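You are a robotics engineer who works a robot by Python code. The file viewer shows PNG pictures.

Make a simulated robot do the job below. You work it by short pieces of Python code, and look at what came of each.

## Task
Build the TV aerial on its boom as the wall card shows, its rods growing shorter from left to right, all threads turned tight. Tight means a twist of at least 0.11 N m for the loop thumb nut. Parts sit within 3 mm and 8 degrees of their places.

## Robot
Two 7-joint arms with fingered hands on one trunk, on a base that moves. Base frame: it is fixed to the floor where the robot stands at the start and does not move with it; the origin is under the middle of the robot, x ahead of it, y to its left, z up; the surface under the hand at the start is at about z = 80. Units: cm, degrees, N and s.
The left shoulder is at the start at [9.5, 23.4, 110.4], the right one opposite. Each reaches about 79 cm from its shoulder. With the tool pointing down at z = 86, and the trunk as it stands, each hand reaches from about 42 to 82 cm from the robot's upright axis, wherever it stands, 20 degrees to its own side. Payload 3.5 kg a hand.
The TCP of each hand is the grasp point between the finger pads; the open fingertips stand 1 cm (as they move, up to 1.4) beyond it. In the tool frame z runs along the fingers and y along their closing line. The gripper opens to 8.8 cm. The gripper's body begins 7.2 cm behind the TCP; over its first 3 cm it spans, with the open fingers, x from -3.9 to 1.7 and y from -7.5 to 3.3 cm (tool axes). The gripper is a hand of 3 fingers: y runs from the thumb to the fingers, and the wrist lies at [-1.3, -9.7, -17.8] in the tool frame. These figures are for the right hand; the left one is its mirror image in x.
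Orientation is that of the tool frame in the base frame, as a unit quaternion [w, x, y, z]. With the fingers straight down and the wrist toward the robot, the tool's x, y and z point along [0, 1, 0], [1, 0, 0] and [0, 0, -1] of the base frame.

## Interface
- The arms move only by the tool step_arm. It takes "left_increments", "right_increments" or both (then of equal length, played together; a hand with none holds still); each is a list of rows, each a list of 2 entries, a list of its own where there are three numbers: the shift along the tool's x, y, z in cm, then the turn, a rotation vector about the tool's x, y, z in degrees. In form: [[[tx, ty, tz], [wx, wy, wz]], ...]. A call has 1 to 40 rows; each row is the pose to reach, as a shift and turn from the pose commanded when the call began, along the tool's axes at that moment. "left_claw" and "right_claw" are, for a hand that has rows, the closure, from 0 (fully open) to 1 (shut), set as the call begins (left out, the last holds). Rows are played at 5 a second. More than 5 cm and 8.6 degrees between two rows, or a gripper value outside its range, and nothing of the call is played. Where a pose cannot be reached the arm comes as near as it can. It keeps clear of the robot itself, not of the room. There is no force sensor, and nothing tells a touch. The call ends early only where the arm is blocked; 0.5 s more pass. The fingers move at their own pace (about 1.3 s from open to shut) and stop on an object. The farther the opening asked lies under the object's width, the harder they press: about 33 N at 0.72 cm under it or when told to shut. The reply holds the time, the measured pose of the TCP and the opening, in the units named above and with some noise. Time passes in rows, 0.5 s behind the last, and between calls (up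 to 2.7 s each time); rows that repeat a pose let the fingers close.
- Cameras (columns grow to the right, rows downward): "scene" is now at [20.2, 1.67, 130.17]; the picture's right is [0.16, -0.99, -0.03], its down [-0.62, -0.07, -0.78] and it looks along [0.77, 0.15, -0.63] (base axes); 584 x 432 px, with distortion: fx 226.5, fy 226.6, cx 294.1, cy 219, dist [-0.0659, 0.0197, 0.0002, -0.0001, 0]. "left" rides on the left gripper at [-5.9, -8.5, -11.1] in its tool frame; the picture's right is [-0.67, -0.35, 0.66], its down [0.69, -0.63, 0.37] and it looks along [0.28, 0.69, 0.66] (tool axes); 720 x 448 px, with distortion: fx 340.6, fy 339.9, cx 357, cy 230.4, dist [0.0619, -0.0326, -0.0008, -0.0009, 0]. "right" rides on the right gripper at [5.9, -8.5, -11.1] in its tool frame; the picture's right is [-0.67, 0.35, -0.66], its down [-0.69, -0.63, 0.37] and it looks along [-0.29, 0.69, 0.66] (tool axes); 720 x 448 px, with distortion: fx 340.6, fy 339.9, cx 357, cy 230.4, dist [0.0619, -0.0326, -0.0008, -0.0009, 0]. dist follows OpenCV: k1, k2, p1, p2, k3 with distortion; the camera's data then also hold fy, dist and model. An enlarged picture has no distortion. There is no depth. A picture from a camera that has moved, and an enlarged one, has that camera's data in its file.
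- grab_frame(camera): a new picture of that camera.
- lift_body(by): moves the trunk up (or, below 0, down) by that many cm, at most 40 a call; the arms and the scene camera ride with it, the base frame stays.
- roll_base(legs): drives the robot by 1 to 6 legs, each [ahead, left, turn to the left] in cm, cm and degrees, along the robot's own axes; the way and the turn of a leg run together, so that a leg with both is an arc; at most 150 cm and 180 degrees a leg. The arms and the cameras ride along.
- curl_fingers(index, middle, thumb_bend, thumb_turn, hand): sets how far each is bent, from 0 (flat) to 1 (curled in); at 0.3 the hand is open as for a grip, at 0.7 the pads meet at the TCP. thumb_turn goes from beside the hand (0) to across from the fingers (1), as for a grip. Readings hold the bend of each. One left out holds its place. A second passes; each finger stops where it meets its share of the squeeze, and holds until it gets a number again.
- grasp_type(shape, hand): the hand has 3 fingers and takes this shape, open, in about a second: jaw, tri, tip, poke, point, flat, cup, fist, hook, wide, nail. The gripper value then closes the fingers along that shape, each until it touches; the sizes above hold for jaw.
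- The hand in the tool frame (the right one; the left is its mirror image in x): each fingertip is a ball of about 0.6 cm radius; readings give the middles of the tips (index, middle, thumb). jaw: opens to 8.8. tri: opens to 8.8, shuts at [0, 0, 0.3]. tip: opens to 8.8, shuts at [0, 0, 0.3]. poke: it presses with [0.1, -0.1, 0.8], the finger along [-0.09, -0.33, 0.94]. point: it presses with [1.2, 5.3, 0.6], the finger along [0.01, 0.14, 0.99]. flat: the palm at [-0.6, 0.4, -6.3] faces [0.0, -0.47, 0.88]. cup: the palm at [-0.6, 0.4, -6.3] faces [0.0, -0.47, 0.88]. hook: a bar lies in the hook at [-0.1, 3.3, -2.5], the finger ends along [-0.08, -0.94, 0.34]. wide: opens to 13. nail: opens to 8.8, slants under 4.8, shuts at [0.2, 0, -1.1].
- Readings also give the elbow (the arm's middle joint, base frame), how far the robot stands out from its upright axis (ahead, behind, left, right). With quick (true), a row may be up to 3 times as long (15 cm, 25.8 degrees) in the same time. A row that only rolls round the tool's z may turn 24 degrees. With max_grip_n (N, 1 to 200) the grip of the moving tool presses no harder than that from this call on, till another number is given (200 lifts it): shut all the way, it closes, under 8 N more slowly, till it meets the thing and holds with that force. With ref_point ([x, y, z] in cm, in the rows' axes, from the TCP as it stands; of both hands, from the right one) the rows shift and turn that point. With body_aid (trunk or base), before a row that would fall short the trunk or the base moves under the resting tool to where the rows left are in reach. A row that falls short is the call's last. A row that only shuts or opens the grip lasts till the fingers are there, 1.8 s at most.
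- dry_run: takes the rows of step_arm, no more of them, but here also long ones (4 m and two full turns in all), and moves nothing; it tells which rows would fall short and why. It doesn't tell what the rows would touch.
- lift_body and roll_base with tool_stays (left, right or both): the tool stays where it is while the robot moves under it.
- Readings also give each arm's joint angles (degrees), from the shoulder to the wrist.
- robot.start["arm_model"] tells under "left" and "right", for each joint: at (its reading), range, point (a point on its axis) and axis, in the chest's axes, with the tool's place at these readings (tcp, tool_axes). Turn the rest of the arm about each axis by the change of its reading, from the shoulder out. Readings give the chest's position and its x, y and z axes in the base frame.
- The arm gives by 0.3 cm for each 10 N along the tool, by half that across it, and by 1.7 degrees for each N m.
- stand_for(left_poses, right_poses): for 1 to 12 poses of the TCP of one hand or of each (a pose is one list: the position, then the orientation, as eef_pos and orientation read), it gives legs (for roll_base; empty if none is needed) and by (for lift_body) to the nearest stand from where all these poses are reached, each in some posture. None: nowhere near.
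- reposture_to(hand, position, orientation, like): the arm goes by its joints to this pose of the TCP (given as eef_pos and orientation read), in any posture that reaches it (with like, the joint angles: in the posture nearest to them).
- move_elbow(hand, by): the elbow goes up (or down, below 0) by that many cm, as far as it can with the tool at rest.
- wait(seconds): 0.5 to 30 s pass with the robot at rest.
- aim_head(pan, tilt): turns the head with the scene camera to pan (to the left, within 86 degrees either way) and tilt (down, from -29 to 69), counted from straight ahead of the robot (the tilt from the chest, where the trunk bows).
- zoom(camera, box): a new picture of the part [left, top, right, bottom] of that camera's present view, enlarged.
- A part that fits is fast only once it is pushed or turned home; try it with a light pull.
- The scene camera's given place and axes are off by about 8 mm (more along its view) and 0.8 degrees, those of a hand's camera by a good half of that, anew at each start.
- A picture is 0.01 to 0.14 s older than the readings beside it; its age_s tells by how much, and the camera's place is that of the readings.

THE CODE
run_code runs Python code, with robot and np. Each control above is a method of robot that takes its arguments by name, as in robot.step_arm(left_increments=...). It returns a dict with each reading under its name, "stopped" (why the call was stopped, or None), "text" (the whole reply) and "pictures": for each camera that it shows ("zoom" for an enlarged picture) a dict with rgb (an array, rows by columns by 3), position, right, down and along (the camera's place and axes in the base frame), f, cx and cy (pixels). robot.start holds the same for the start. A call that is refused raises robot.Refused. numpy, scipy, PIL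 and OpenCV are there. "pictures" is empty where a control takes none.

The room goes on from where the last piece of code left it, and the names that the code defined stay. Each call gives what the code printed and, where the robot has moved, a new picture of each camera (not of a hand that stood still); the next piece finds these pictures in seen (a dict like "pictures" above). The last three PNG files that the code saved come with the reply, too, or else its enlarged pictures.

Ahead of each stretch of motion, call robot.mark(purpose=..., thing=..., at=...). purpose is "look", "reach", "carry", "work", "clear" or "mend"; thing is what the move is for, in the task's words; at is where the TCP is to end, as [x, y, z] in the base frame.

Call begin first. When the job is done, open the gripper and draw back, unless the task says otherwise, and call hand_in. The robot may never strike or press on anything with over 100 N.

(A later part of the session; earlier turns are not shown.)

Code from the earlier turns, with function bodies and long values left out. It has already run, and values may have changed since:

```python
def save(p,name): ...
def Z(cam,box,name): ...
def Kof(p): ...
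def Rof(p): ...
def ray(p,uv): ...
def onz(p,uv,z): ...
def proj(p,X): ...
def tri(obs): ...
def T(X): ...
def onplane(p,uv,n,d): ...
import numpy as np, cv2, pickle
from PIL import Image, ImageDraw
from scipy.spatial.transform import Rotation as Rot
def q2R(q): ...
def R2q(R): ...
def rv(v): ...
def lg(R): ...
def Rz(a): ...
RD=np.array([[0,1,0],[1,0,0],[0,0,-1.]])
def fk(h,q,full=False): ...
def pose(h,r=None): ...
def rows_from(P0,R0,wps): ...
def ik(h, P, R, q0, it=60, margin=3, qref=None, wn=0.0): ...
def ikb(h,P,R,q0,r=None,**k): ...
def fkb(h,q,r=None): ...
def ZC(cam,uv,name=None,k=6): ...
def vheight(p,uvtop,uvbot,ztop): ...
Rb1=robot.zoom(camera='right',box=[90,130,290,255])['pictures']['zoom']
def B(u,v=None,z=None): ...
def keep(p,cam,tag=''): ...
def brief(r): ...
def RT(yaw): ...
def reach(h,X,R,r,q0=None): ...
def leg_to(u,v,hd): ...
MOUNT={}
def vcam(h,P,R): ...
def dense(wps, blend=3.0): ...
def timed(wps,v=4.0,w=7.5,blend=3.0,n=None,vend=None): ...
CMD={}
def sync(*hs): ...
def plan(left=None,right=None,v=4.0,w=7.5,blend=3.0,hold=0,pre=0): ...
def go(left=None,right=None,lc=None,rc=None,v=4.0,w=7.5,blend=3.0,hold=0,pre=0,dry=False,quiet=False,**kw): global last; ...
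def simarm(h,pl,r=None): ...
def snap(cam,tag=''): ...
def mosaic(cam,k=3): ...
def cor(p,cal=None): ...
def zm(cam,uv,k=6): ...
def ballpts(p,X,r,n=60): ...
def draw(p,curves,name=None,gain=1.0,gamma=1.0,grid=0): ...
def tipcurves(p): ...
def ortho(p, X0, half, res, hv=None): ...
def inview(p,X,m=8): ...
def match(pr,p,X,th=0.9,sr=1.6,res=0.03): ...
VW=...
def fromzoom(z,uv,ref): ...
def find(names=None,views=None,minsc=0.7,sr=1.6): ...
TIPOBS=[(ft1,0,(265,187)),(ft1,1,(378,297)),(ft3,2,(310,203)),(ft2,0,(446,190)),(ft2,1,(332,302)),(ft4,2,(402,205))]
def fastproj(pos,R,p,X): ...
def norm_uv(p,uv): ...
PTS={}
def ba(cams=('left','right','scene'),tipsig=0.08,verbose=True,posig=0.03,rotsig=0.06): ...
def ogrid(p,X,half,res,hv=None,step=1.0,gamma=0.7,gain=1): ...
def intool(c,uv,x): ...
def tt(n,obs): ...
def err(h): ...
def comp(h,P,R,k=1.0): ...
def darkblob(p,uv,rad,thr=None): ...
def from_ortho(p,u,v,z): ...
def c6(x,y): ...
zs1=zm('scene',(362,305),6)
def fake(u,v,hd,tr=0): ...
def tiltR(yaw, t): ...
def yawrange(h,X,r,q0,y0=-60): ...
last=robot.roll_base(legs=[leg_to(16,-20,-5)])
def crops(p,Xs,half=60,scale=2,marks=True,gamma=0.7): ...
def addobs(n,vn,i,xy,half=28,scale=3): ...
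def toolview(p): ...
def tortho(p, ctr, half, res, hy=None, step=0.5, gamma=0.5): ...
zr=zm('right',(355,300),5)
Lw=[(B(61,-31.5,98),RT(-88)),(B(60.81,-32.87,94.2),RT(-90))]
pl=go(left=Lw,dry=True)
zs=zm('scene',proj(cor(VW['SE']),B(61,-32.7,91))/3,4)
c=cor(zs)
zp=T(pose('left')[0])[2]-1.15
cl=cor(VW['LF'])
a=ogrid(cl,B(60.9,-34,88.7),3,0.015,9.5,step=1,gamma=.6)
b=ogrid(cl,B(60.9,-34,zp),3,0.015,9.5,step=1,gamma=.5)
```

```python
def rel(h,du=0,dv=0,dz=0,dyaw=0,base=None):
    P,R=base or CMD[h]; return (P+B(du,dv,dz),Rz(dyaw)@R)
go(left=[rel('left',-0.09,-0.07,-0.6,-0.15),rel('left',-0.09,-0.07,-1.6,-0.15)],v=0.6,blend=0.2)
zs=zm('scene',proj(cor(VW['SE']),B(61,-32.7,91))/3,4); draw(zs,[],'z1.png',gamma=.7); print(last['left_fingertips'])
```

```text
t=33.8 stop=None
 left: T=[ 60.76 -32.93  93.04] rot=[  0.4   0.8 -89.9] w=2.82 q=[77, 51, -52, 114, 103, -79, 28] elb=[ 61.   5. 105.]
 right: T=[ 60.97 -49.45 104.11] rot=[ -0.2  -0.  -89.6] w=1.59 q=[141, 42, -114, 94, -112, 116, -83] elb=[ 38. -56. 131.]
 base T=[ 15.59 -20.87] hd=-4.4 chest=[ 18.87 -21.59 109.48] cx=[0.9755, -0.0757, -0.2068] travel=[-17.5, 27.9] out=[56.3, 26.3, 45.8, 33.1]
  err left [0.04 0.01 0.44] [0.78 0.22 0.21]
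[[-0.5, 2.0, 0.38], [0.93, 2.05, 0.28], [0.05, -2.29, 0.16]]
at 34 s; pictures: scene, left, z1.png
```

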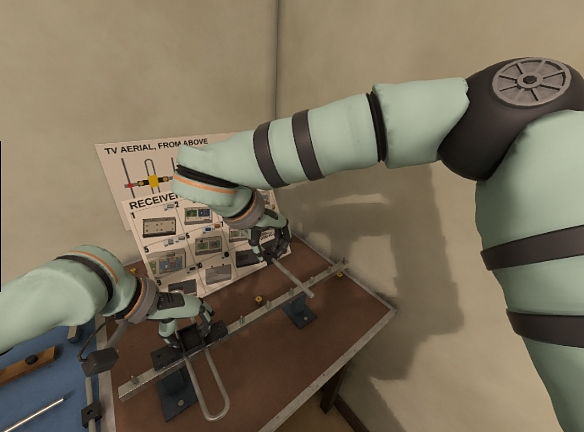

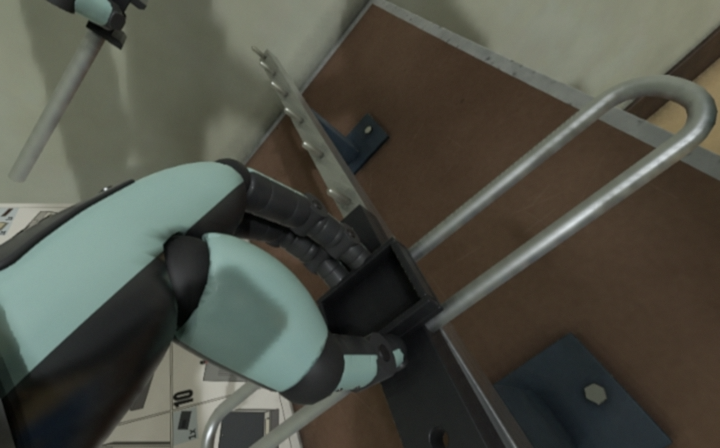

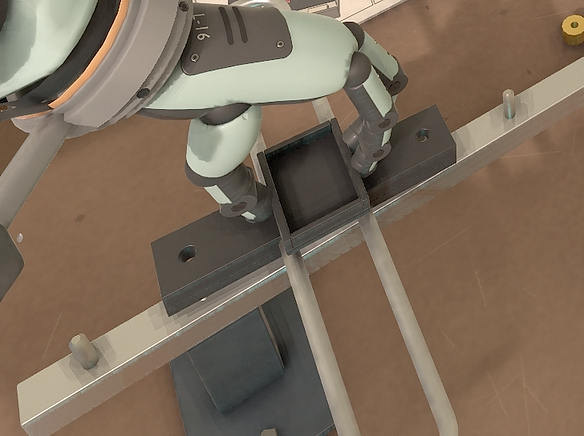

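```python
def s2b(z,uv):  # zoom pixel -> base picture pixel
    base=seen[z['cam']]; o,v=ray(z,uv); return proj(base,o+30*v)
z1=zm('scene',s2b(zs,(187,260)),9); z2=zm('scene',s2b(zs,(423,140)),9)
Image.fromarray(np.hstack([draw(z1,[],gamma=.55,grid=50),draw(z2,[],gamma=.55,grid=50)])).save('z1.png')
z3=zm('left',(445,415),6); draw(z3,[],'z2.png',gamma=.55,grid=50)
VW['LG']=mosaic('left')
a=tortho(VW['LF'],(0,0,1.5),13.5,0.02,3,step=1,gamma=.7); b=tortho(VW['LG'],(0,0,1.5),13.5,0.02,3,step=1,gamma=.7)
Image.fromarray(np.vstack([a,b])).save('z3.png')
```

```text
at 34 s; pictures: z1.png, z2.png, z3.png
```

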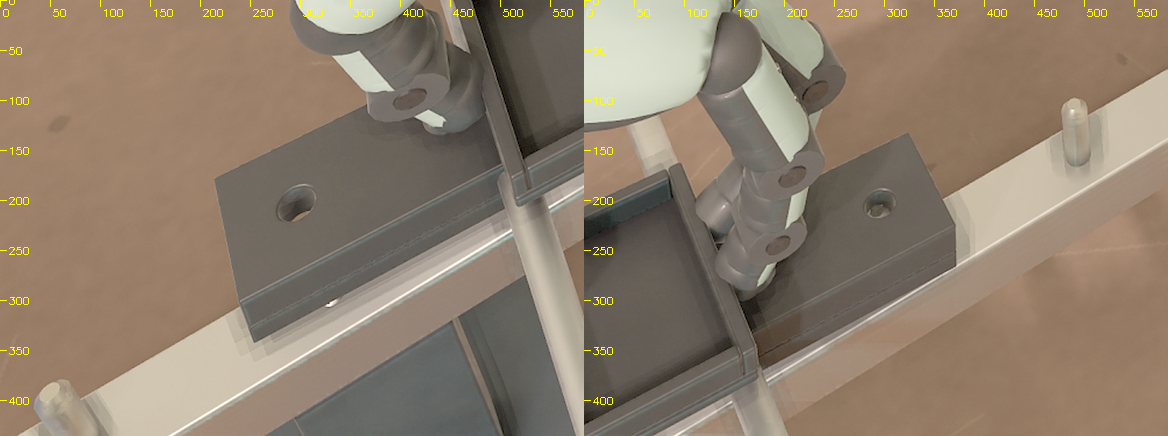

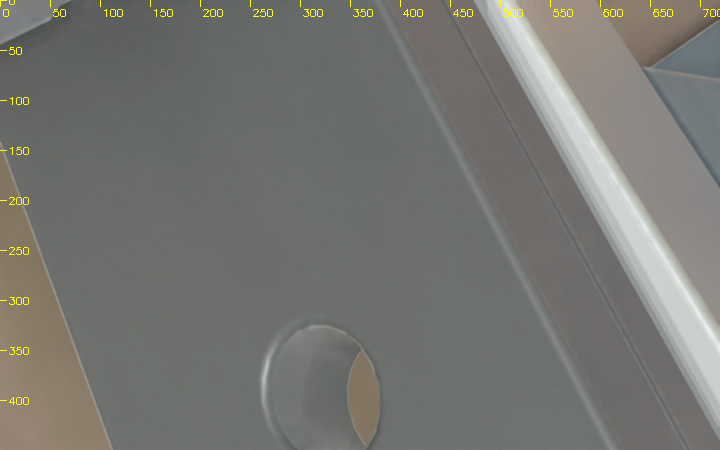

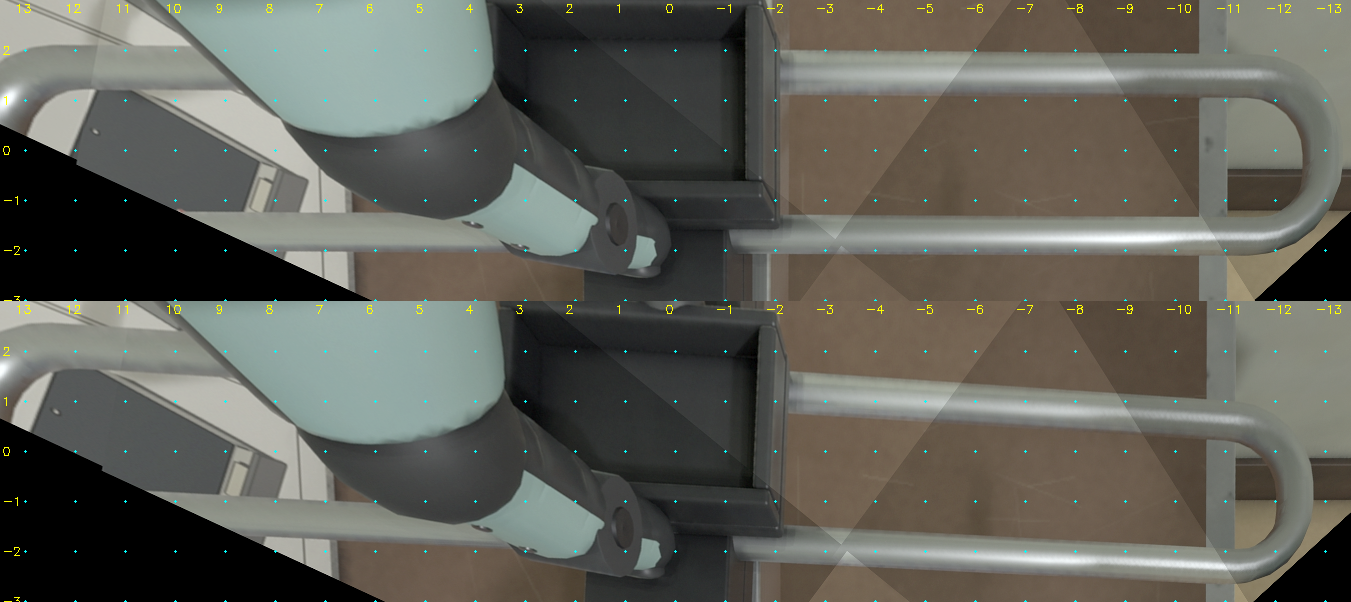

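```python
for h in ('left','right'):
    for vn,p in VW.items():
        if p['cam']==h and 'tcp' in p:
            P,R=p['tcp']; print(vn,R.T@(p['position']-P),lg(MOUNT[h][1].T@R.T@Rof(p)))
print(seen['left']['age_s'],seen['scene']['age_s'])
for vn in ['LD','LE','LF','LG']:
    p=VW[vn]; a=p['rgb'][1000:1130,1080:1260].astype(np.float32); m=cv2.matchTemplate(p['rgb'][950:1180,1030:1310].astype(np.float32),VW['LD']['rgb'][1000:1130,1080:1200].astype(np.float32),cv2.TM_CCOEFF_NORMED); print(vn,cv2.minMaxLoc(m)[1::2])
```

```text
LB [ -5.91  -8.46 -11.11] [ 0.06 -0.07 -0.05]
LC [ -5.99  -8.53 -11.15] [ 0.07 -0.08 -0.05]
LD [ -6.06  -8.31 -11.03] [-0.02 -0.1   0.09]
LE [ -5.85  -8.4  -11.02] [-0.14 -0.05  0.08]
LF [ -5.84  -8.41 -11.35] [-0.11 -0.06  0.01]
LG [ -5.89  -8.35 -11.04] [-0.06  0.01  0.08]
RB [  5.81  -8.41 -11.17] [ 0.31 -0.02  0.18]
RC [  5.87  -8.41 -11.06] [0.2  0.   0.13]
RD [  5.86  -8.31 -10.91] [0.16 0.06 0.06]
RE [  5.98  -8.4  -10.97] [0.04 0.04 0.12]
0.027 0.04
LD (1.0, (50, 50))
LE (0.9900598526000977, (49, 51))
LF (0.9706143736839294, (49, 50))
LG (0.9672872424125671, (42, 53))
at 34 s; pictures: none, as the robot has not moved
```

```python
for h in ('left','right'):
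    Rs=[p['tcp'][1].T@Rof(p) for p in VW.values() if p['cam']==h and 'tcp' in p]
    MOUNT[h]=(np.array([5.9 if h=='right' else -5.9,-8.45,-11.1]),Rot.from_matrix(np.array(Rs)).mean().as_matrix())
def tcp_of(p):
    t,M=MOUNT[p['cam']]; R=Rot.from_matrix(Rof(p)).as_matrix()@M.T; return np.array(p['position'])-R@t,R
def cpose(h):
    p=dict(robot.grab_frame(camera=h)['pictures'][h],cam=h); return tcp_of(p)
for p in list(VW.values())+[t[0] for t in TIPOBS]:
    if 'tcp' in p: p['tcp']=tcp_of(p)
_mos=mosaic; _zm=zm
def mosaic(cam,k=3):
    p=_mos(cam,k)
    if cam!='scene': p['tcp']=tcp_of(p)
    return p
def zm(cam,uv,k=6):
    p=_zm(cam,uv,k)
    if cam!='scene': p['tcp']=tcp_of(p)
    return p
def err(h):
    P,R=cpose(h); return P-CMD[h][0],R@CMD[h][1].T
def sync(*hs):
    for h in hs or ('left','right'): CMD[h]=cpose(h)
def st(h):
    P,R=cpose(h); print(h,'cam-pose',T(P),lg(R@RD.T@Rz(-15)).round(2),'err',T(P-CMD[h][0]),lg(R@CMD[h][1].T))
ba(verbose=False); st('left'); print(T(VW['LF']['tcp'][0]))
for n in range(9): print(n,T(PTS[f's{n}']))
c1,c2=cor(z1),cor(z2)
for zp in (92.0,92.15):
    print('holes',T(onz(c1,(296,203),zp)),T(onz(c2,(295,202),zp)))
print('s0',T(onz(c1,(56,391),90.8)),'s3',T(onz(c2,(490,103),90.8)),'s2 in hole',T(onz(c2,(292,213),91.0)))
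z3['tcp']=tcp_of(z3); X,e=tri([(c1,(296,203)),(cor(z3),(321,391))]); print(T(X),e,T(onz(cor(z3),(321,391),92.0)))
print(T(c1['position']))
Image.fromarray(draw(z2,[],gamma=.5)[170:240,260:330]).resize((560,560),Image.BICUBIC).save('z1.png')
Image.fromarray(draw(z1,[],gamma=.5)[170:240,260:330]).resize((560,560),Image.BICUBIC).save('z2.png')
```

```text
left [-0.09 -0.2   0.67 -0.47  0.35 -0.65] sd [0.05 0.05 0.07 0.07 0.09 0.07]
right [-0.24 -0.11 -0.2   0.2  -0.27  0.17] sd [0.05 0.05 0.07 0.09 0.09 0.07]
scene [ 0.61 -0.43 -0.04  0.19 -0.43 -0.03] sd [0.13 0.15 0.12 0.15 0.11 0.11]
tips [[-0.12, 0.01], [-0.02, -0.05], [0.07, 0.02], [0.07, -0.04], [0.04, -0.06], [-0.14, 0.02]]
pose err {}
left cam-pose [ 60.77 -33.02  92.97] [  0.49   0.86 -89.98] err [ 0.05 -0.08  0.37] [0.86 0.23 0.17]
[ 60.9 -32.9  94.3]
0 [ 60.84 -23.2   90.87]
1 [ 60.84 -27.5   91.05]
2 [ 60.83 -37.88  91.11]
3 [ 60.89 -42.74  90.8 ]
4 [ 60.86 -49.15  90.92]
5 [ 60.89 -55.66  90.88]
6 [ 60.91 -62.13  90.94]
7 [ 60.87 -68.55  90.95]
8 [ 60.91 -74.85  90.95]
holes [ 60.91 -27.62  92.  ] [ 60.28 -37.9   92.  ]
holes [ 60.8  -27.63  92.15] [ 60.18 -37.88  92.15]
s0 [ 60.7  -23.34  90.8 ] s3 [ 60.81 -42.78  90.8 ] s2 in hole [ 60.74 -37.92  91.  ]
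[ 60.95 -27.65  92.04] [0.07, 0.07] [ 61.04 -27.7   92.  ]
[ 33.22 -31.01 131.96]
at 34 s; pictures: z1.png, z2.png
```

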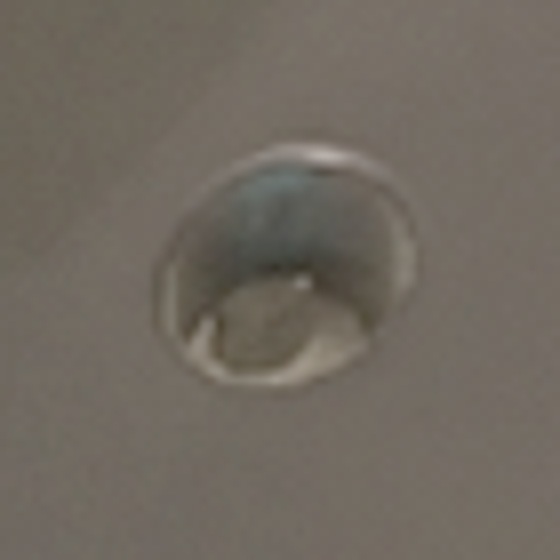

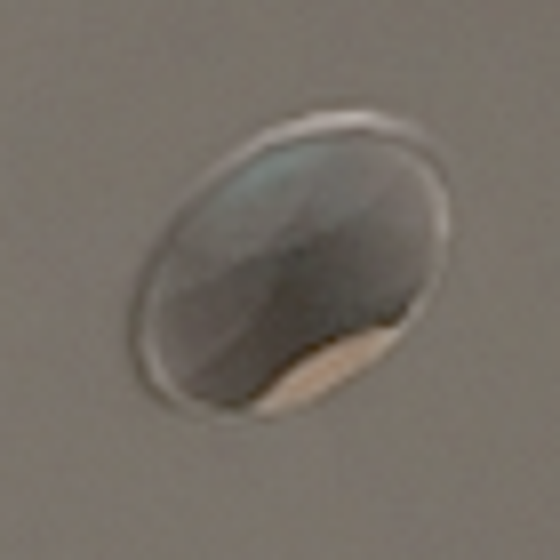

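```python
robot.mark(purpose='mend',thing='loop',at=[float(x) for x in B(60.7,-32.95,92.6)])
go(left=[rel('left',0,0,0.4),rel('left',-0.07,0.03,0.4,1.1),rel('left',-0.07,0.03,0.0,1.1)],v=0.25,w=0.8,blend=0.05,quiet=True); st('left')
zs=zm('scene',proj(cor(VW['SE']),B(61,-32.7,91))/3,5); draw(zs,[],'z1.png',gamma=.6)
```

```text
left cam-pose [ 60.71 -32.89  92.34] [ -0.13  -0.22 -89.24] err [ 0.06  0.02 -0.26] [-0.22 -0.06 -0.19]
at 36 s; pictures: scene, left, z1.png
```

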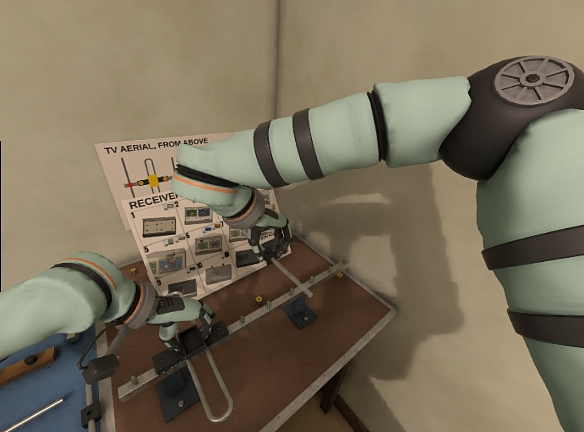

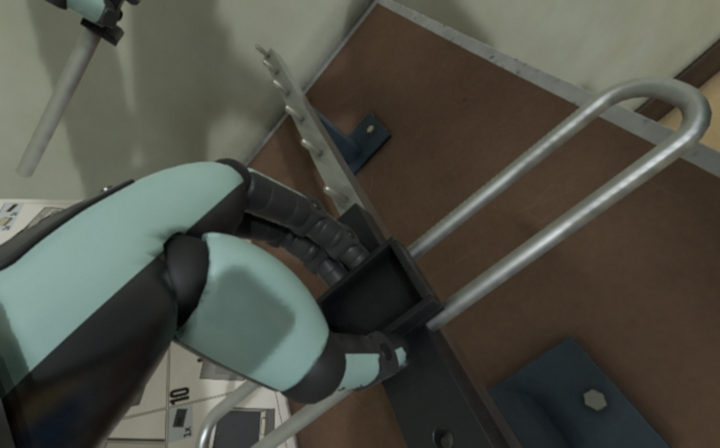

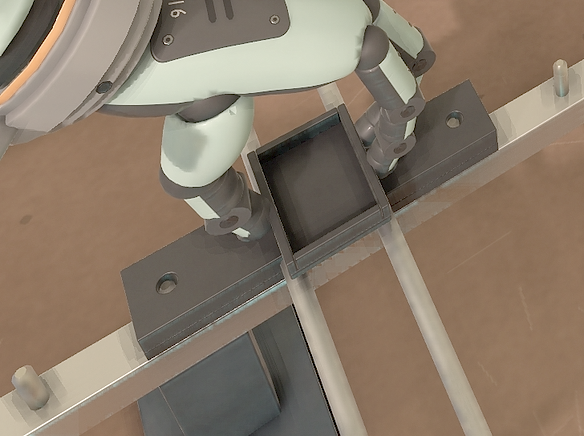

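```python
robot.mark(purpose='carry',thing='loop',at=[float(x) for x in B(60.7,-32.9,90.9)])
go(left=[rel('left',0.05,0,-1.85,-0.3)],v=0.6,quiet=True); st('left')
zs=zm('scene',proj(cor(VW['SE']),B(61,-32.7,90))/3,5); draw(zs,[],'z1.png',gamma=.6)
```

```text
left cam-pose [ 60.88 -32.78  90.93] [ -0.15  -0.26 -89.15] err [0.18 0.13 0.18] [-0.26 -0.07  0.2 ]
at 38 s; pictures: scene, left, z1.png
```

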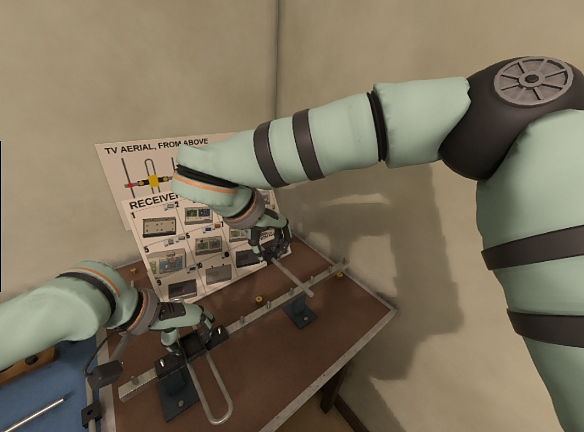

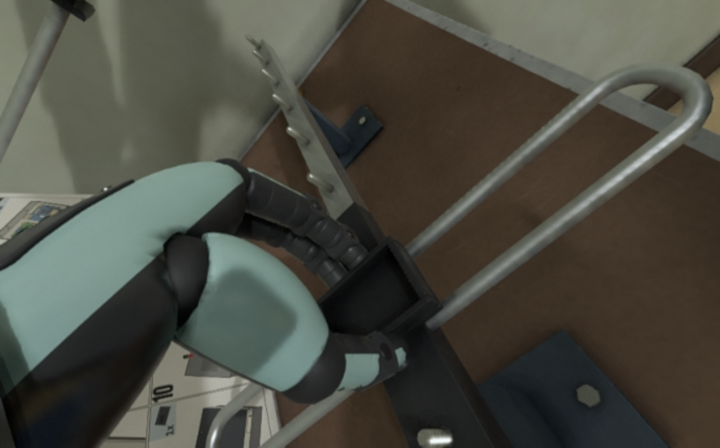

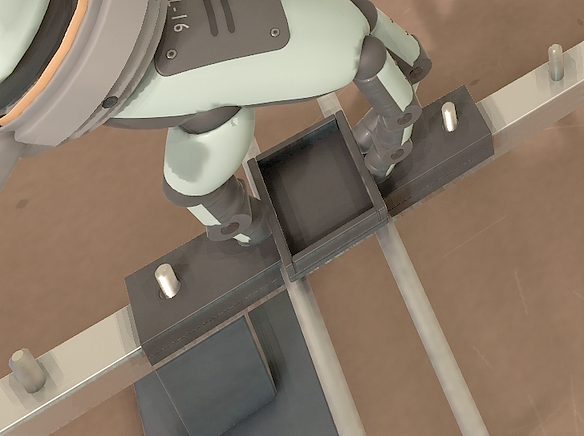

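```python
def circ(c,ax,r,n=40):
    ax=np.array(ax,float); ax/=np.linalg.norm(ax); a=np.cross(ax,[1,0.1,0.05]); a/=np.linalg.norm(a); b=np.cross(ax,a); t=np.linspace(0,2*np.pi,n)
    return np.array(c)+r*(np.outer(np.cos(t),a)+np.outer(np.sin(t),b))
def boxc(c,R,h):
    s=np.array([[-1,-1,-1],[1,-1,-1],[1,1,-1],[-1,1,-1],[-1,-1,-1],[-1,-1,1],[1,-1,1],[1,-1,-1],[1,-1,1],[1,1,1],[1,1,-1],[1,1,1],[-1,1,1],[-1,1,-1],[-1,1,1],[-1,-1,1]])*np.array(h)
    return c+s@R.T
def handcurves(h,P,R):
    sx=1 if h=='right' else -1; ax=np.array([0,.6,.8]); c0=np.array([-1.27*sx,-6.37,-13.39]); out=[]
    for d,r in ((1.5,3.5),(0,4.3),(-3,4.5),(-5.5,4.5)): out.append((P+circ(c0+d*ax,ax,r)@R.T,(0,255,0)))
    t,M=MOUNT[h]; out.append((P+boxc(t-M[:,2]*1.3,M,(2.1,2.1,1.3))@R.T,(255,0,0)))
    return out
zs=zm('scene',(135,335),3.2); draw(cor(zs),handcurves('left',*cpose('left')),'z1.png',gamma=.7)
zs2=zm('scene',(235,215),4); draw(cor(zs2),handcurves('right',*cpose('right')),'z2.png',gamma=.7)
Image.fromarray(np.hstack([draw(zs,[],gamma=.7),draw(zs2,[],gamma=.7)])).save('z3.png')
```

```text
at 38 s; pictures: z1.png, z2.png, z3.png
```

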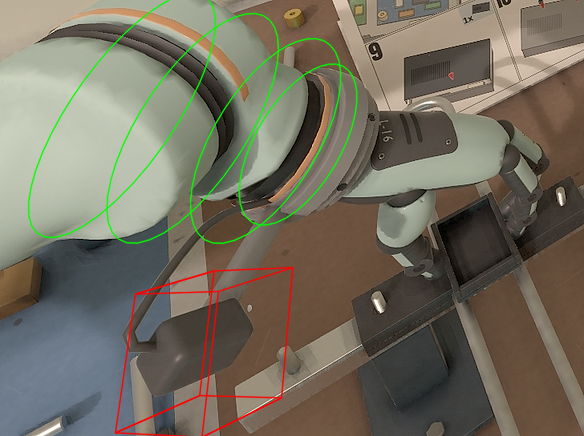

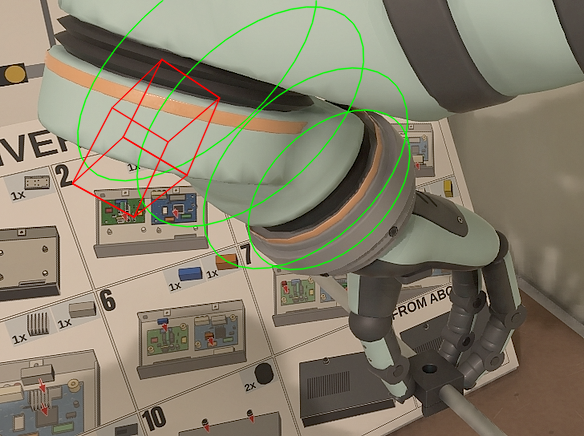

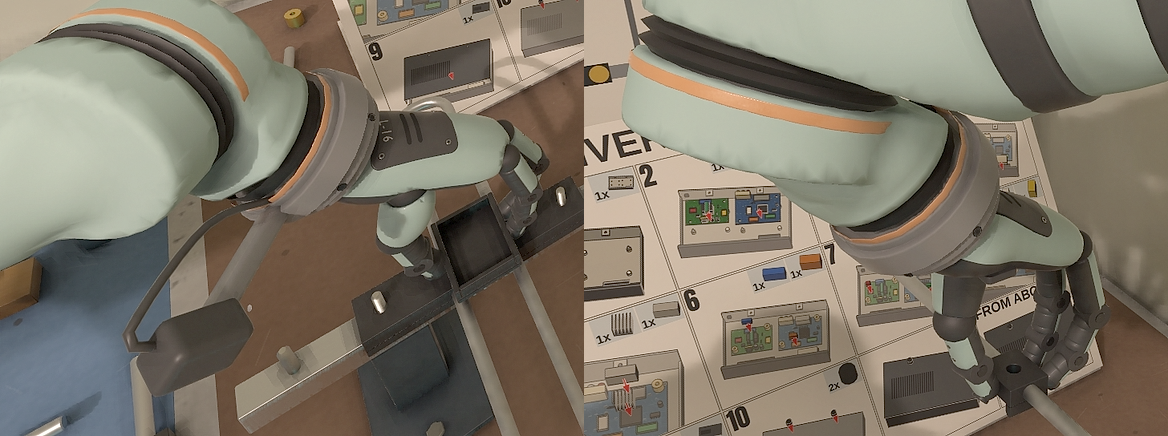

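```python
Image.fromarray(ogrid(cor(VW['LL']),B(70.3,4.2,81.0),4,0.03,20,step=2)).save('z1.png')
sync('right')
robot.mark(purpose='carry',thing='second longest rod',at=[float(x) for x in B(60.87,-42.9,89.8)])
Lw=[rel('left',0,0,4),(B(63,-18,98),RT(-65)),(B(69.5,2,92),RT(-8)),(B(70.29,4.23,84.2),RT(-1))]
Rw=[(B(60.9,-44,99),RT(-91)),(B(60.85,-42.91,93.1),RT(-92))]
pl=go(left=Lw,right=Rw,dry=True,pre=2); print(simarm('left',pl)[::3].round(0),simarm('right',pl)[-1].round(0))
```

```text
rows 19 every row is in reach
left fingertips at the last pose, as now bent (base frame): [[68.8, 22.3, 83.7], [68.6, 23.7, 83.8], [64.6, 21.8, 83.8]]
right fingertips at the last pose, as now bent (base frame): [[70.8, -26.9, 92.7], [69.3, -27.3, 92.8], [69.7, -24.3, 92.9]]
[[ 61.   5. 103.  74.  51. -53. 114.  99. -76.  27.   0.   0.]
 [ 62.   5. 106.  78.  53. -51. 115. 104. -78.  30.   0.   0.]
 [ 57.  16. 110.  72.  76. -44. 129. 106. -75.  41.   0.   0.]
 [ 50.  23. 114.  60.  95. -39. 135. 100. -66.  50.   0.   0.]
 [ 45.  25. 119.  51. 109. -41. 136.  88. -56.  65.   0.   0.]
 [ 43.  25. 121.  45. 115. -47. 133.  75. -53.  85.   0.   0.]
 [ 45.  25. 117.  39. 108. -53. 129.  58. -54. 100.   0.   0.]] [  43.  -53.  124.  128.   29. -110.   92. -114.  112.  -64.    0.    0.]
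at 38 s; pictures: scene, z1.png
```

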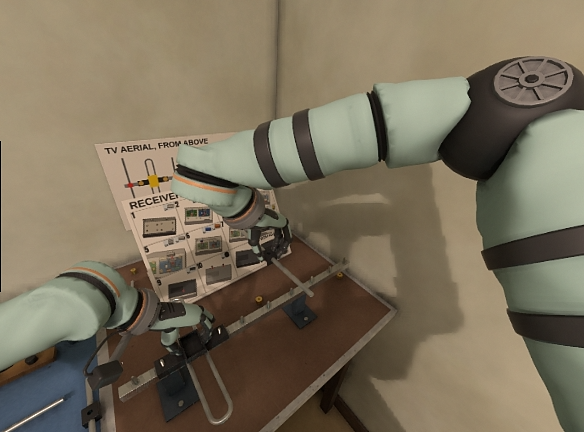

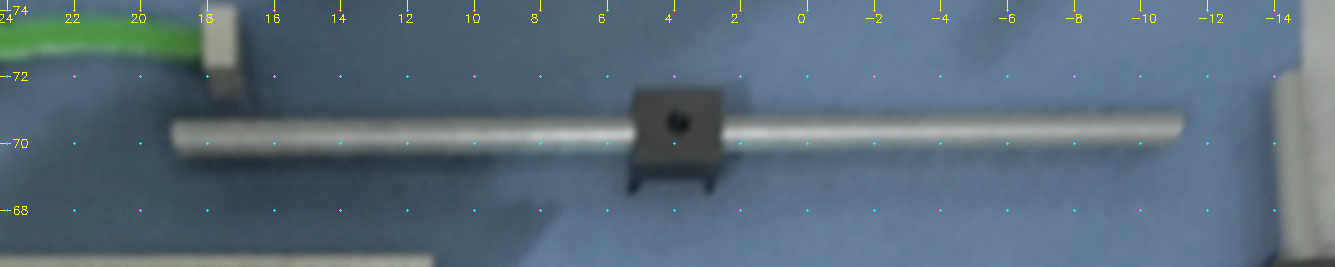

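```python
Lw[-1]=(B(70.3,3.95,84.2),RT(0.7))
go(left=Lw,right=Rw,lc=0.47,pre=2,hold=1); st('left'); st('right')
VW['RH']=mosaic('right')
zr=zm('right',(350,315),4); draw(zr,[],'z1.png',gamma=.6,grid=50)
zs=zm('scene',proj(cor(VW['SE']),B(61,-42.7,91))/3,6); draw(zs,[],'z2.png',gamma=.7,grid=50)
Image.fromarray(np.vstack([ogrid(cor(VW['RH']),B(60.9,-42.75,T(VW['RH']['tcp'][0])[2]-0.45),13,0.02,2.5,step=1).transpose(1,0,2)[::-1]])).save('z3.png')
```

```text
t=43.5 stop=None
 left: T=[70.38  4.14 84.19] rot=[0.  0.  0.5] w=4.56 q=[38, 107, -51, 130, 59, -57, 102] elb=[ 45.  25. 117.]
 right: T=[ 60.83 -42.92  93.08] rot=[ -0.  -0. -92.] w=1.63 q=[129, 29, -111, 94, -114, 111, -64] elb=[ 43. -53. 124.]
 base T=[ 15.59 -20.87] hd=-4.4 chest=[ 19.08 -21.45 109.47] cx=[0.9751, -0.076, -0.2083] travel=[-17.5, 27.9] out=[54.5, 26.3, 60.5, 29.5]
  err left [ 0.08  0.19 -0.01] [ 0.    0.   -0.17]
  err right [-0.02 -0.01 -0.02] [ 0.    0.   -0.03]
left cam-pose [70.34  4.04 84.19] [-0.05  0.14  0.6 ] err [ 0.04  0.09 -0.01] [-0.05  0.14 -0.1 ]
right cam-pose [ 60.85 -42.94  92.96] [  0.09   0.09 -91.98] err [ 0.   -0.03 -0.14] [ 0.11 -0.    0.02]
at 44 s; pictures: scene, right, left, z1.png, z2.png, z3.png
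```

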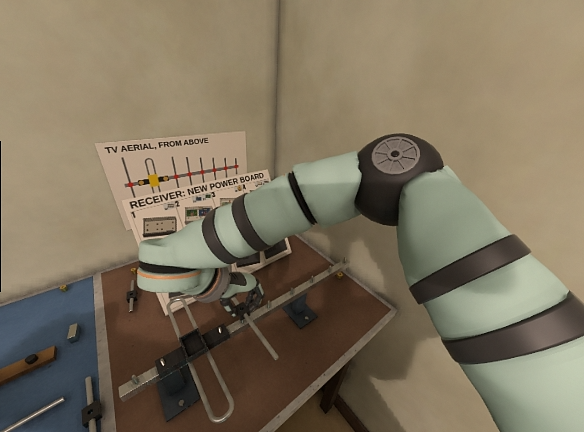

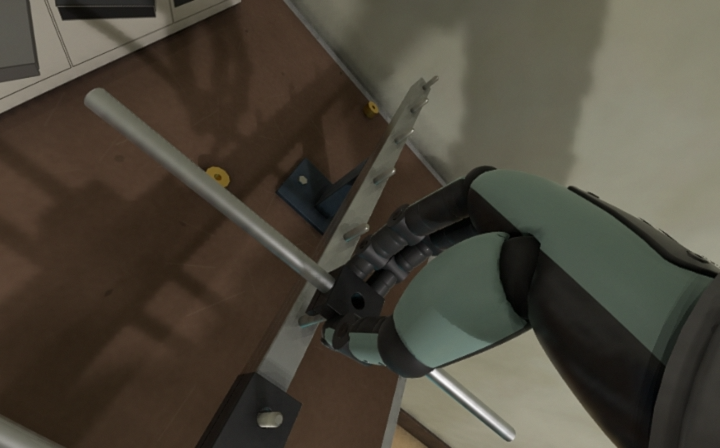

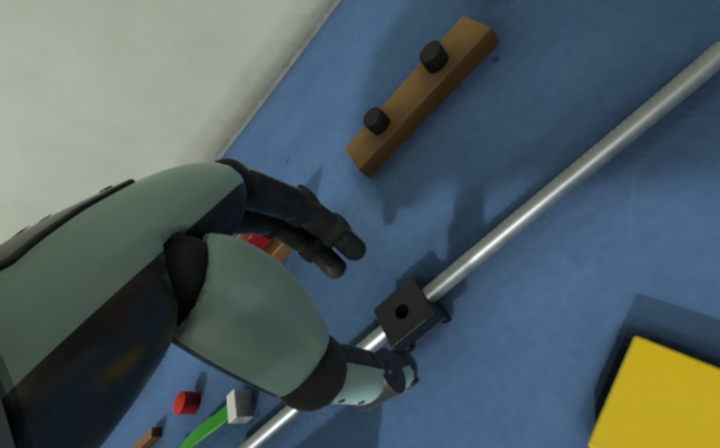

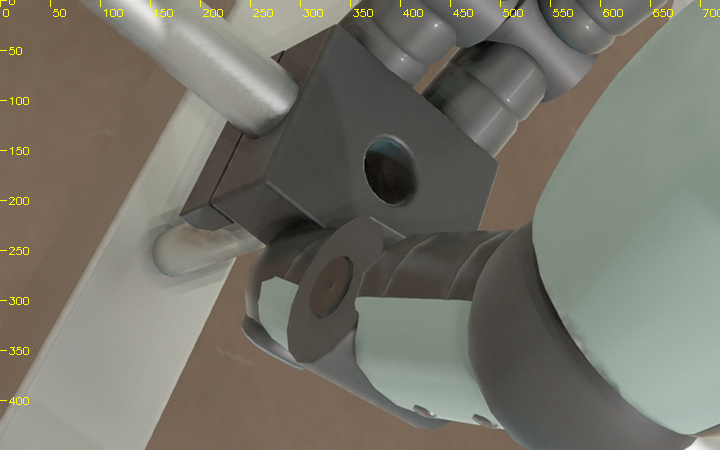

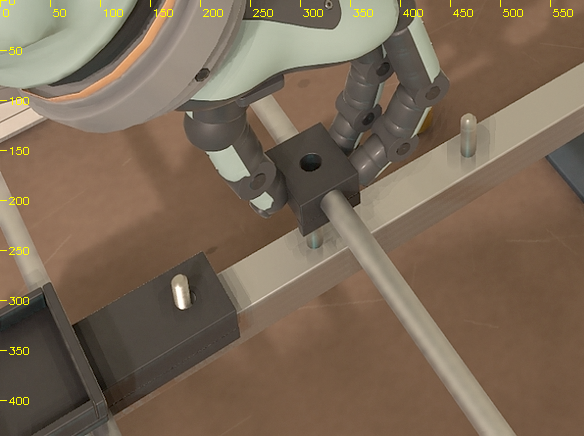

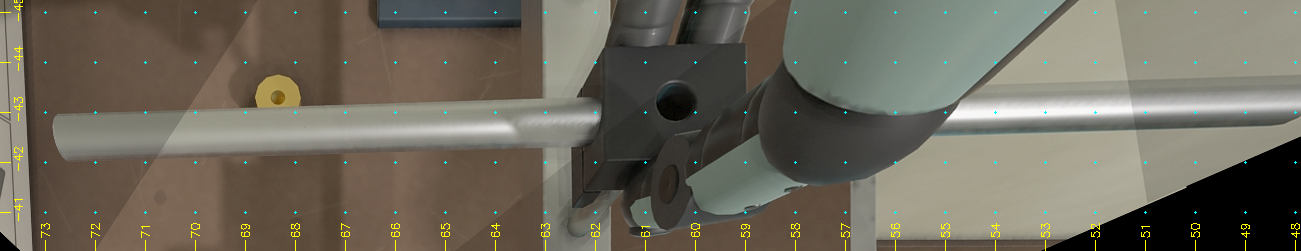

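```python
cr,cs_=cor(zr),cor(zs)
X,e=tri([(cr,(390,169)),(cs_,(311,161))]); print('hole',T(X),e)
o,inf=crops(VW['RH'],[PTS['s2'],PTS['s4']],half=50,scale=3); o2,inf2=crops(zs,[PTS['s2'],PTS['s4']],half=25,scale=6)
Image.fromarray(np.hstack(o+o2)).save('z1.png')
Image.fromarray(np.hstack([ogrid(cr,B(60.9,-42.7,88.8),1.5,0.006,step=.5),ogrid(cs_,B(60.9,-42.7,88.8),1.5,0.006,step=.5)])).save('z2.png')
zl_=zm('left',(405,315),5); Image.fromarray(ogrid(cor(zl_),B(70.3,3.95,81.5),2,0.008,step=.5,gamma=.5)).save('z3.png')
```

```text
hole [ 60.78 -42.82  93.14] [0.05, 0.05]
at 44 s; pictures: z1.png, z2.png, z3.png
```

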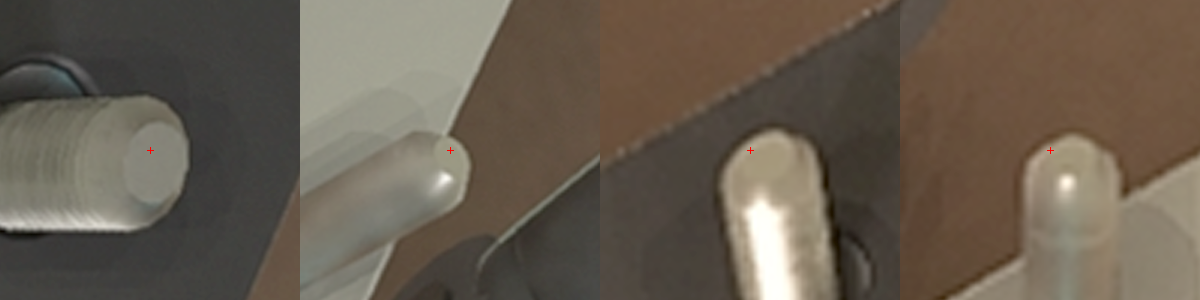

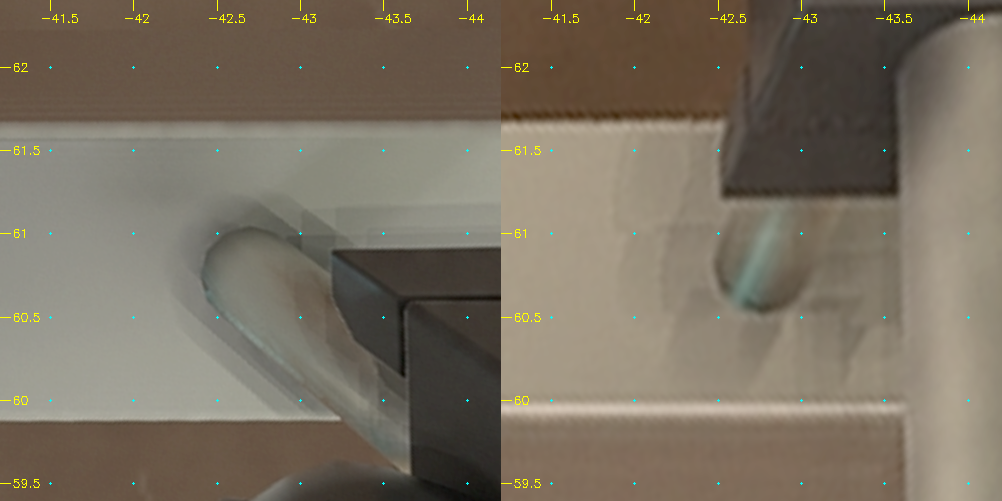

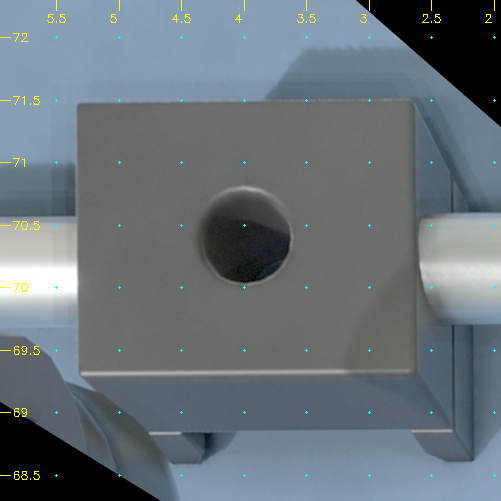

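```python
go(right=[rel('right',0,0.07,-0.9,-1.5),rel('right',0,0.07,-1.8,-1.5)],left=[(B(70.42,3.88,81.5),RT(0.6))],v=0.8,blend=0.2,quiet=True); st('right'); st('left')
zs=zm('scene',proj(cor(VW['SE']),B(61,-42.7,91))/3,6); draw(zs,[],'z2.png',gamma=.7,grid=50)
```

```text
right cam-pose [ 60.93 -42.84  91.21] [ -0.18   0.09 -93.33] err [ 0.08  0.   -0.09] [-0.05  0.17  0.17]
left cam-pose [70.48  4.01 81.25] [-0.04  0.21  0.61] err [ 0.06  0.13 -0.25] [-0.05  0.21  0.01]
at 45 s; pictures: scene, right, left, z2.png
```

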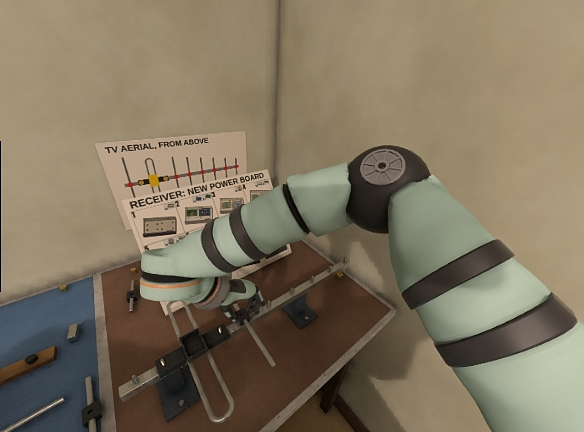

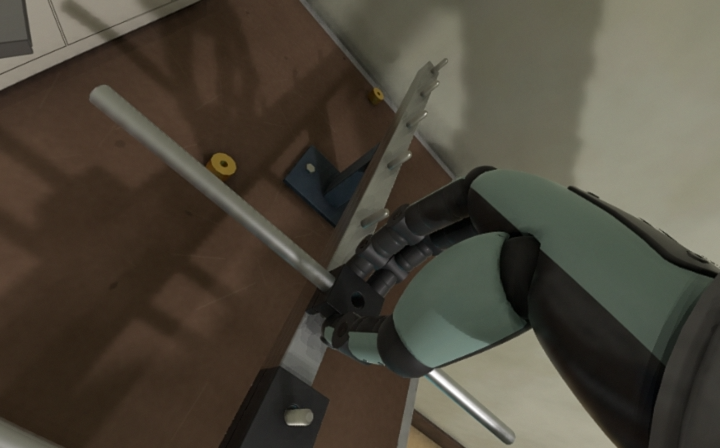

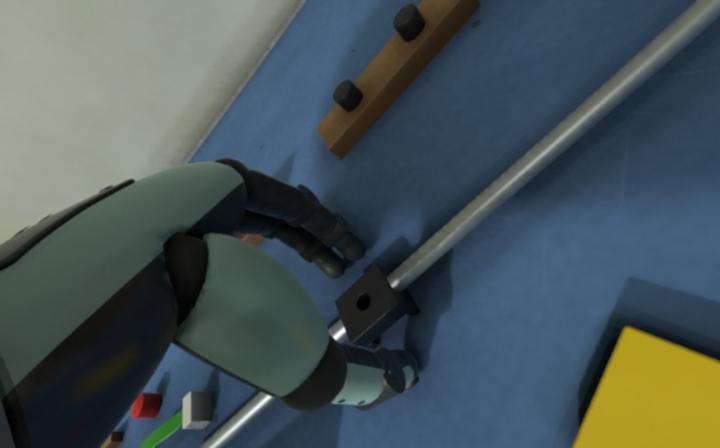

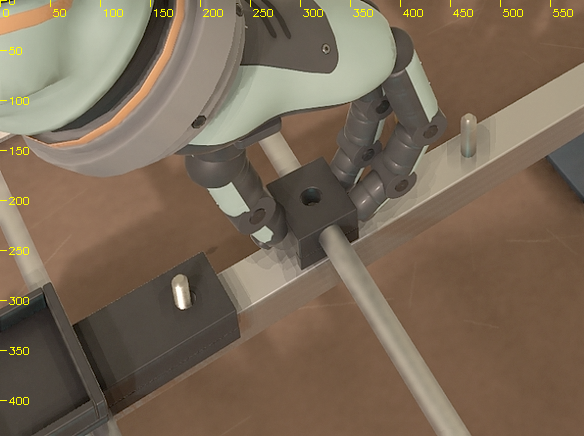

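```python
zl_=zm('left',(368,303),5); Image.fromarray(ogrid(cor(zl_),B(70.3,3.95,81.6),2,0.008,step=.5,gamma=.5)).save('z3.png')
go(right=[rel('right',-0.03,0,-1.45)],left=[rel('left',0,-0.05,0.15)],v=0.7,lc=1.0,hold=1,max_grip_n=15,quiet=True); st('right'); st('left'); print(last['left_fingertips'],last['right_fingertips'])
zs=zm('scene',proj(cor(VW['SE']),B(61,-42.7,91))/3,6); draw(zs,[],'z2.png',gamma=.7,grid=50)
```

```text
right cam-pose [ 60.98 -42.92  89.95] [ -0.14   0.15 -93.29] err [ 0.16 -0.08  0.1 ] [0.01 0.18 0.21]
left cam-pose [70.53  3.9  81.45] [0.02 0.13 0.63] err [ 0.11  0.07 -0.2 ] [0.02 0.13 0.03]
[[-0.55, 1.41, 0.34], [0.77, 1.39, 0.31], [0.02, -1.81, 0.29]] [[0.44, 1.23, 0.31], [-0.84, 1.38, 0.3], [-0.04, -1.55, 0.22]]
at 47 s; pictures: scene, right, left, z3.png, z2.png
```

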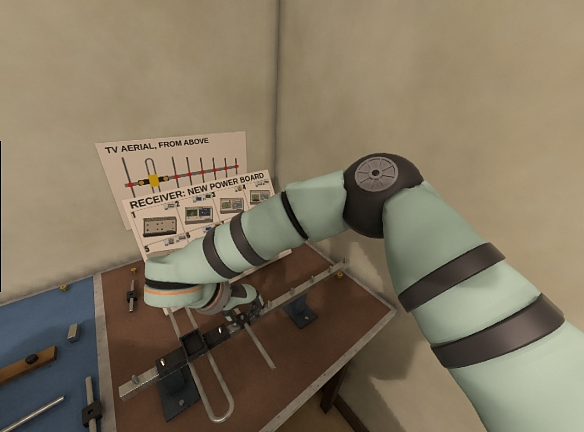

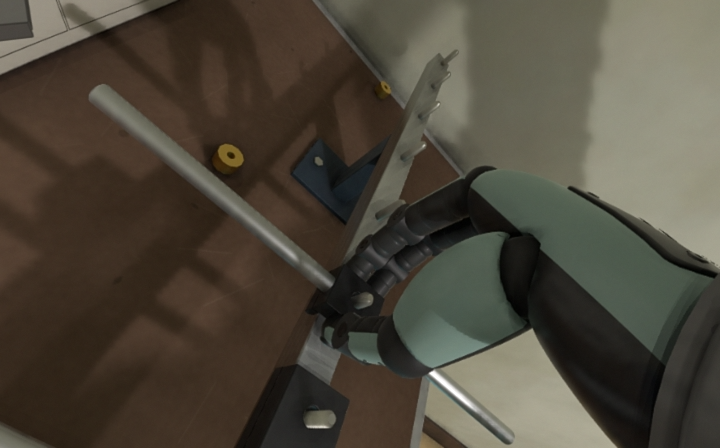

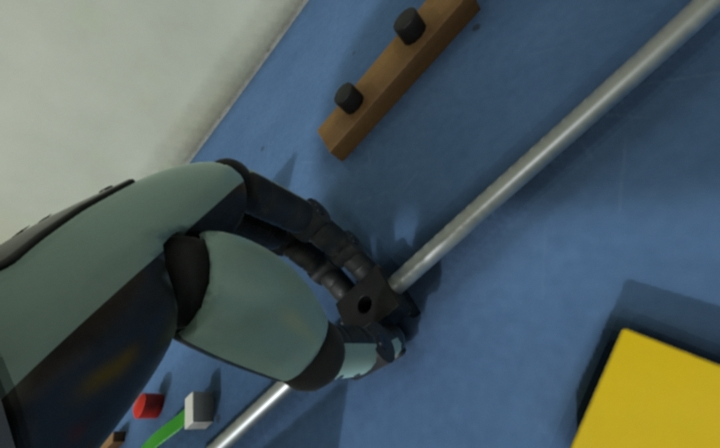

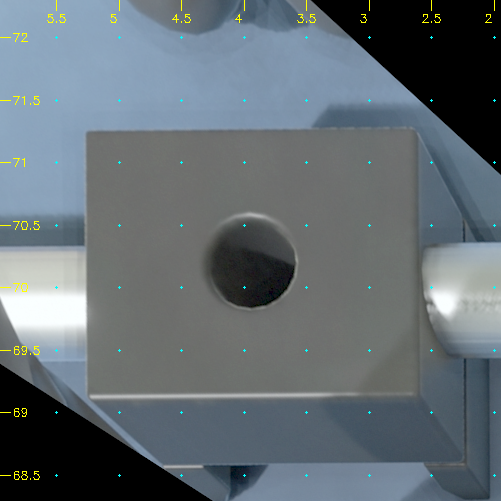

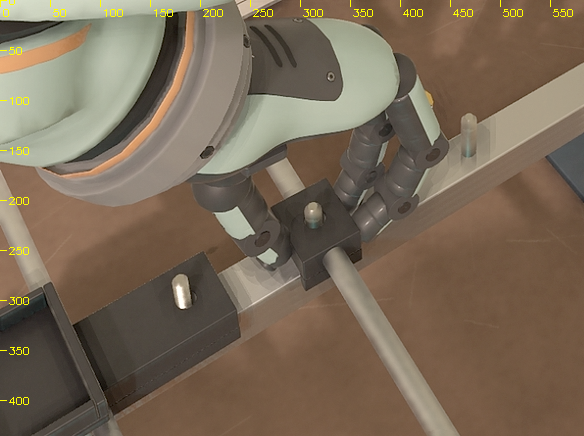

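```python
zl_=zm('left',(368,303),5); LROD=zl_
Image.fromarray(tortho(zl_,(0,0,-0.15),2,0.008,2)).save('z1.png')
robot.mark(purpose='carry',thing='longest rod',at=[float(x) for x in B(60.8,-23.35,89.8)])
go(right=[rel('right',-0.05,0,-0.12)],rc=0.62,quiet=True)
nA=(69.4,-51.73)
Rw=[rel('right',0,0,3.5),(B(67.5,-50.5,93),RT(-92)),(B(nA[0]+.15,nA[1]-.12,88),RT(-92)),(B(nA[0]+.15,nA[1]-.12,83.6),RT(-92))]
Lw=[rel('left',0,0,4),(B(67,-3,94),RT(-30)),(B(61.5,-21,96),RT(-85)),(B(60.8,-23.38,93.1),RT(-90))]
pl=go(left=Lw,right=Rw,dry=True); print(simarm('left',pl)[-1].round(0),simarm('right',pl)[-1].round(0))
```

```text
rows 16 every row is in reach
left fingertips at the last pose, as now bent (base frame): [[64.7, -8.2, 92.6], [66.1, -7.9, 92.6], [64.4, -5.3, 92.7]]
right fingertips at the last pose, as now bent (base frame): [[81.5, -33.7, 83.4], [80.2, -34.2, 83.4], [80.4, -30.5, 83.5]]
[ 58.  14. 106.  67.  68. -45. 124. 110. -74.  18.   0.   0.] [  46.  -53.  115.  112.   24. -117.   65. -118.   99.  -76.    0.    0.]
at 49 s; pictures: scene, right, z1.png
```

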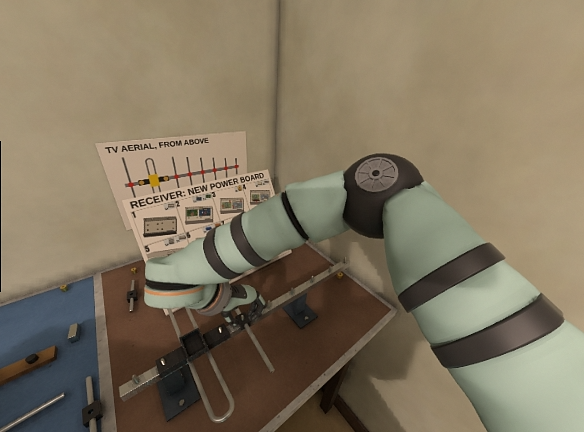

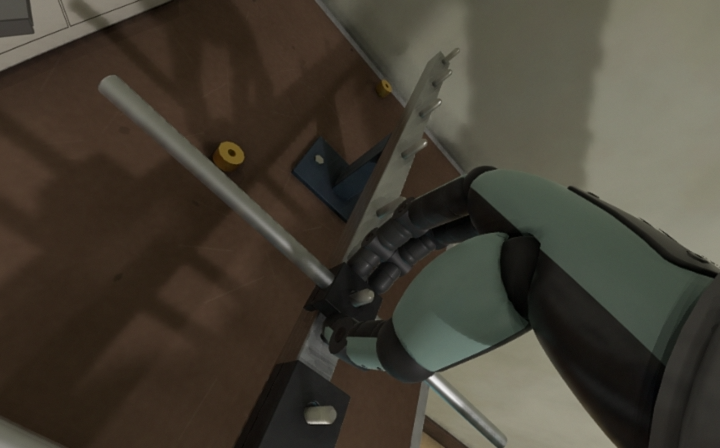

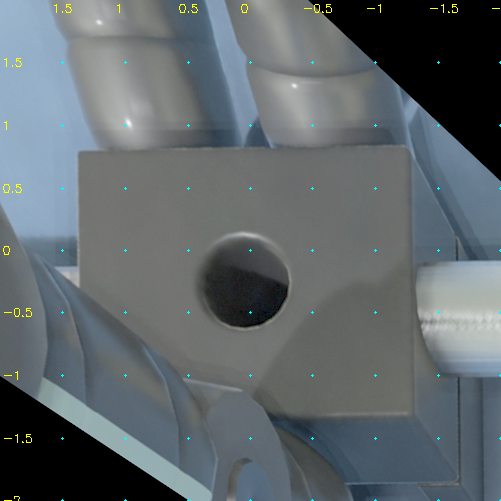

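```python
print(last['right_gripper_width'],last['right_fingertips'])
if last['right_gripper_width']>2.6:
    Lw[-1]=(B(60.75,-23.45,93.1),RT(-90.8))
    go(left=Lw,right=Rw,hold=1,pre=1,quiet=True); st('left'); st('right'); print(last['right_fingertips'],last['stopped'])
    zr=zm('right',(325,315),4); Image.fromarray(ogrid(cor(zr),B(*nA,81.4),2,0.008,step=.5)).save('z1.png')
    VW['LI']=mosaic('left')
    zl_=zm('left',(385,315),4); zs=zm('scene',proj(cor(VW['SE']),B(61,-24,91))/3,6)
    Image.fromarray(np.hstack([draw(zl_,[],gamma=.6,grid=50)[:436],draw(zs,[],gamma=.7,grid=50)])).save('z2.png')
    Image.fromarray(ogrid(cor(VW['LI']),B(60.9,-23.2,T(VW['LI']['tcp'][0])[2]-0.35),16,0.025,2.5,step=1).transpose(1,0,2)[::-1]).save('z3.png')
```

```text
3.06 [[0.49, 1.74, 0.14], [-0.89, 1.95, 0.18], [0.09, -1.75, 0.12]]
left cam-pose [ 60.78 -23.45  92.97] [  0.03  -0.04 -90.71] err [ 0.03  0.   -0.13] [-0.01 -0.04  0.09]
right cam-pose [ 69.66 -51.88  83.59] [ -0.02  -0.17 -92.09] err [ 0.11 -0.03 -0.01] [-0.12 -0.09 -0.09]
[[0.48, 2.28, 0.34], [-0.88, 2.31, 0.28], [0.05, -2.48, 0.21]] None
at 52 s; pictures: scene, right, left, z1.png, z2.png, z3.png
```

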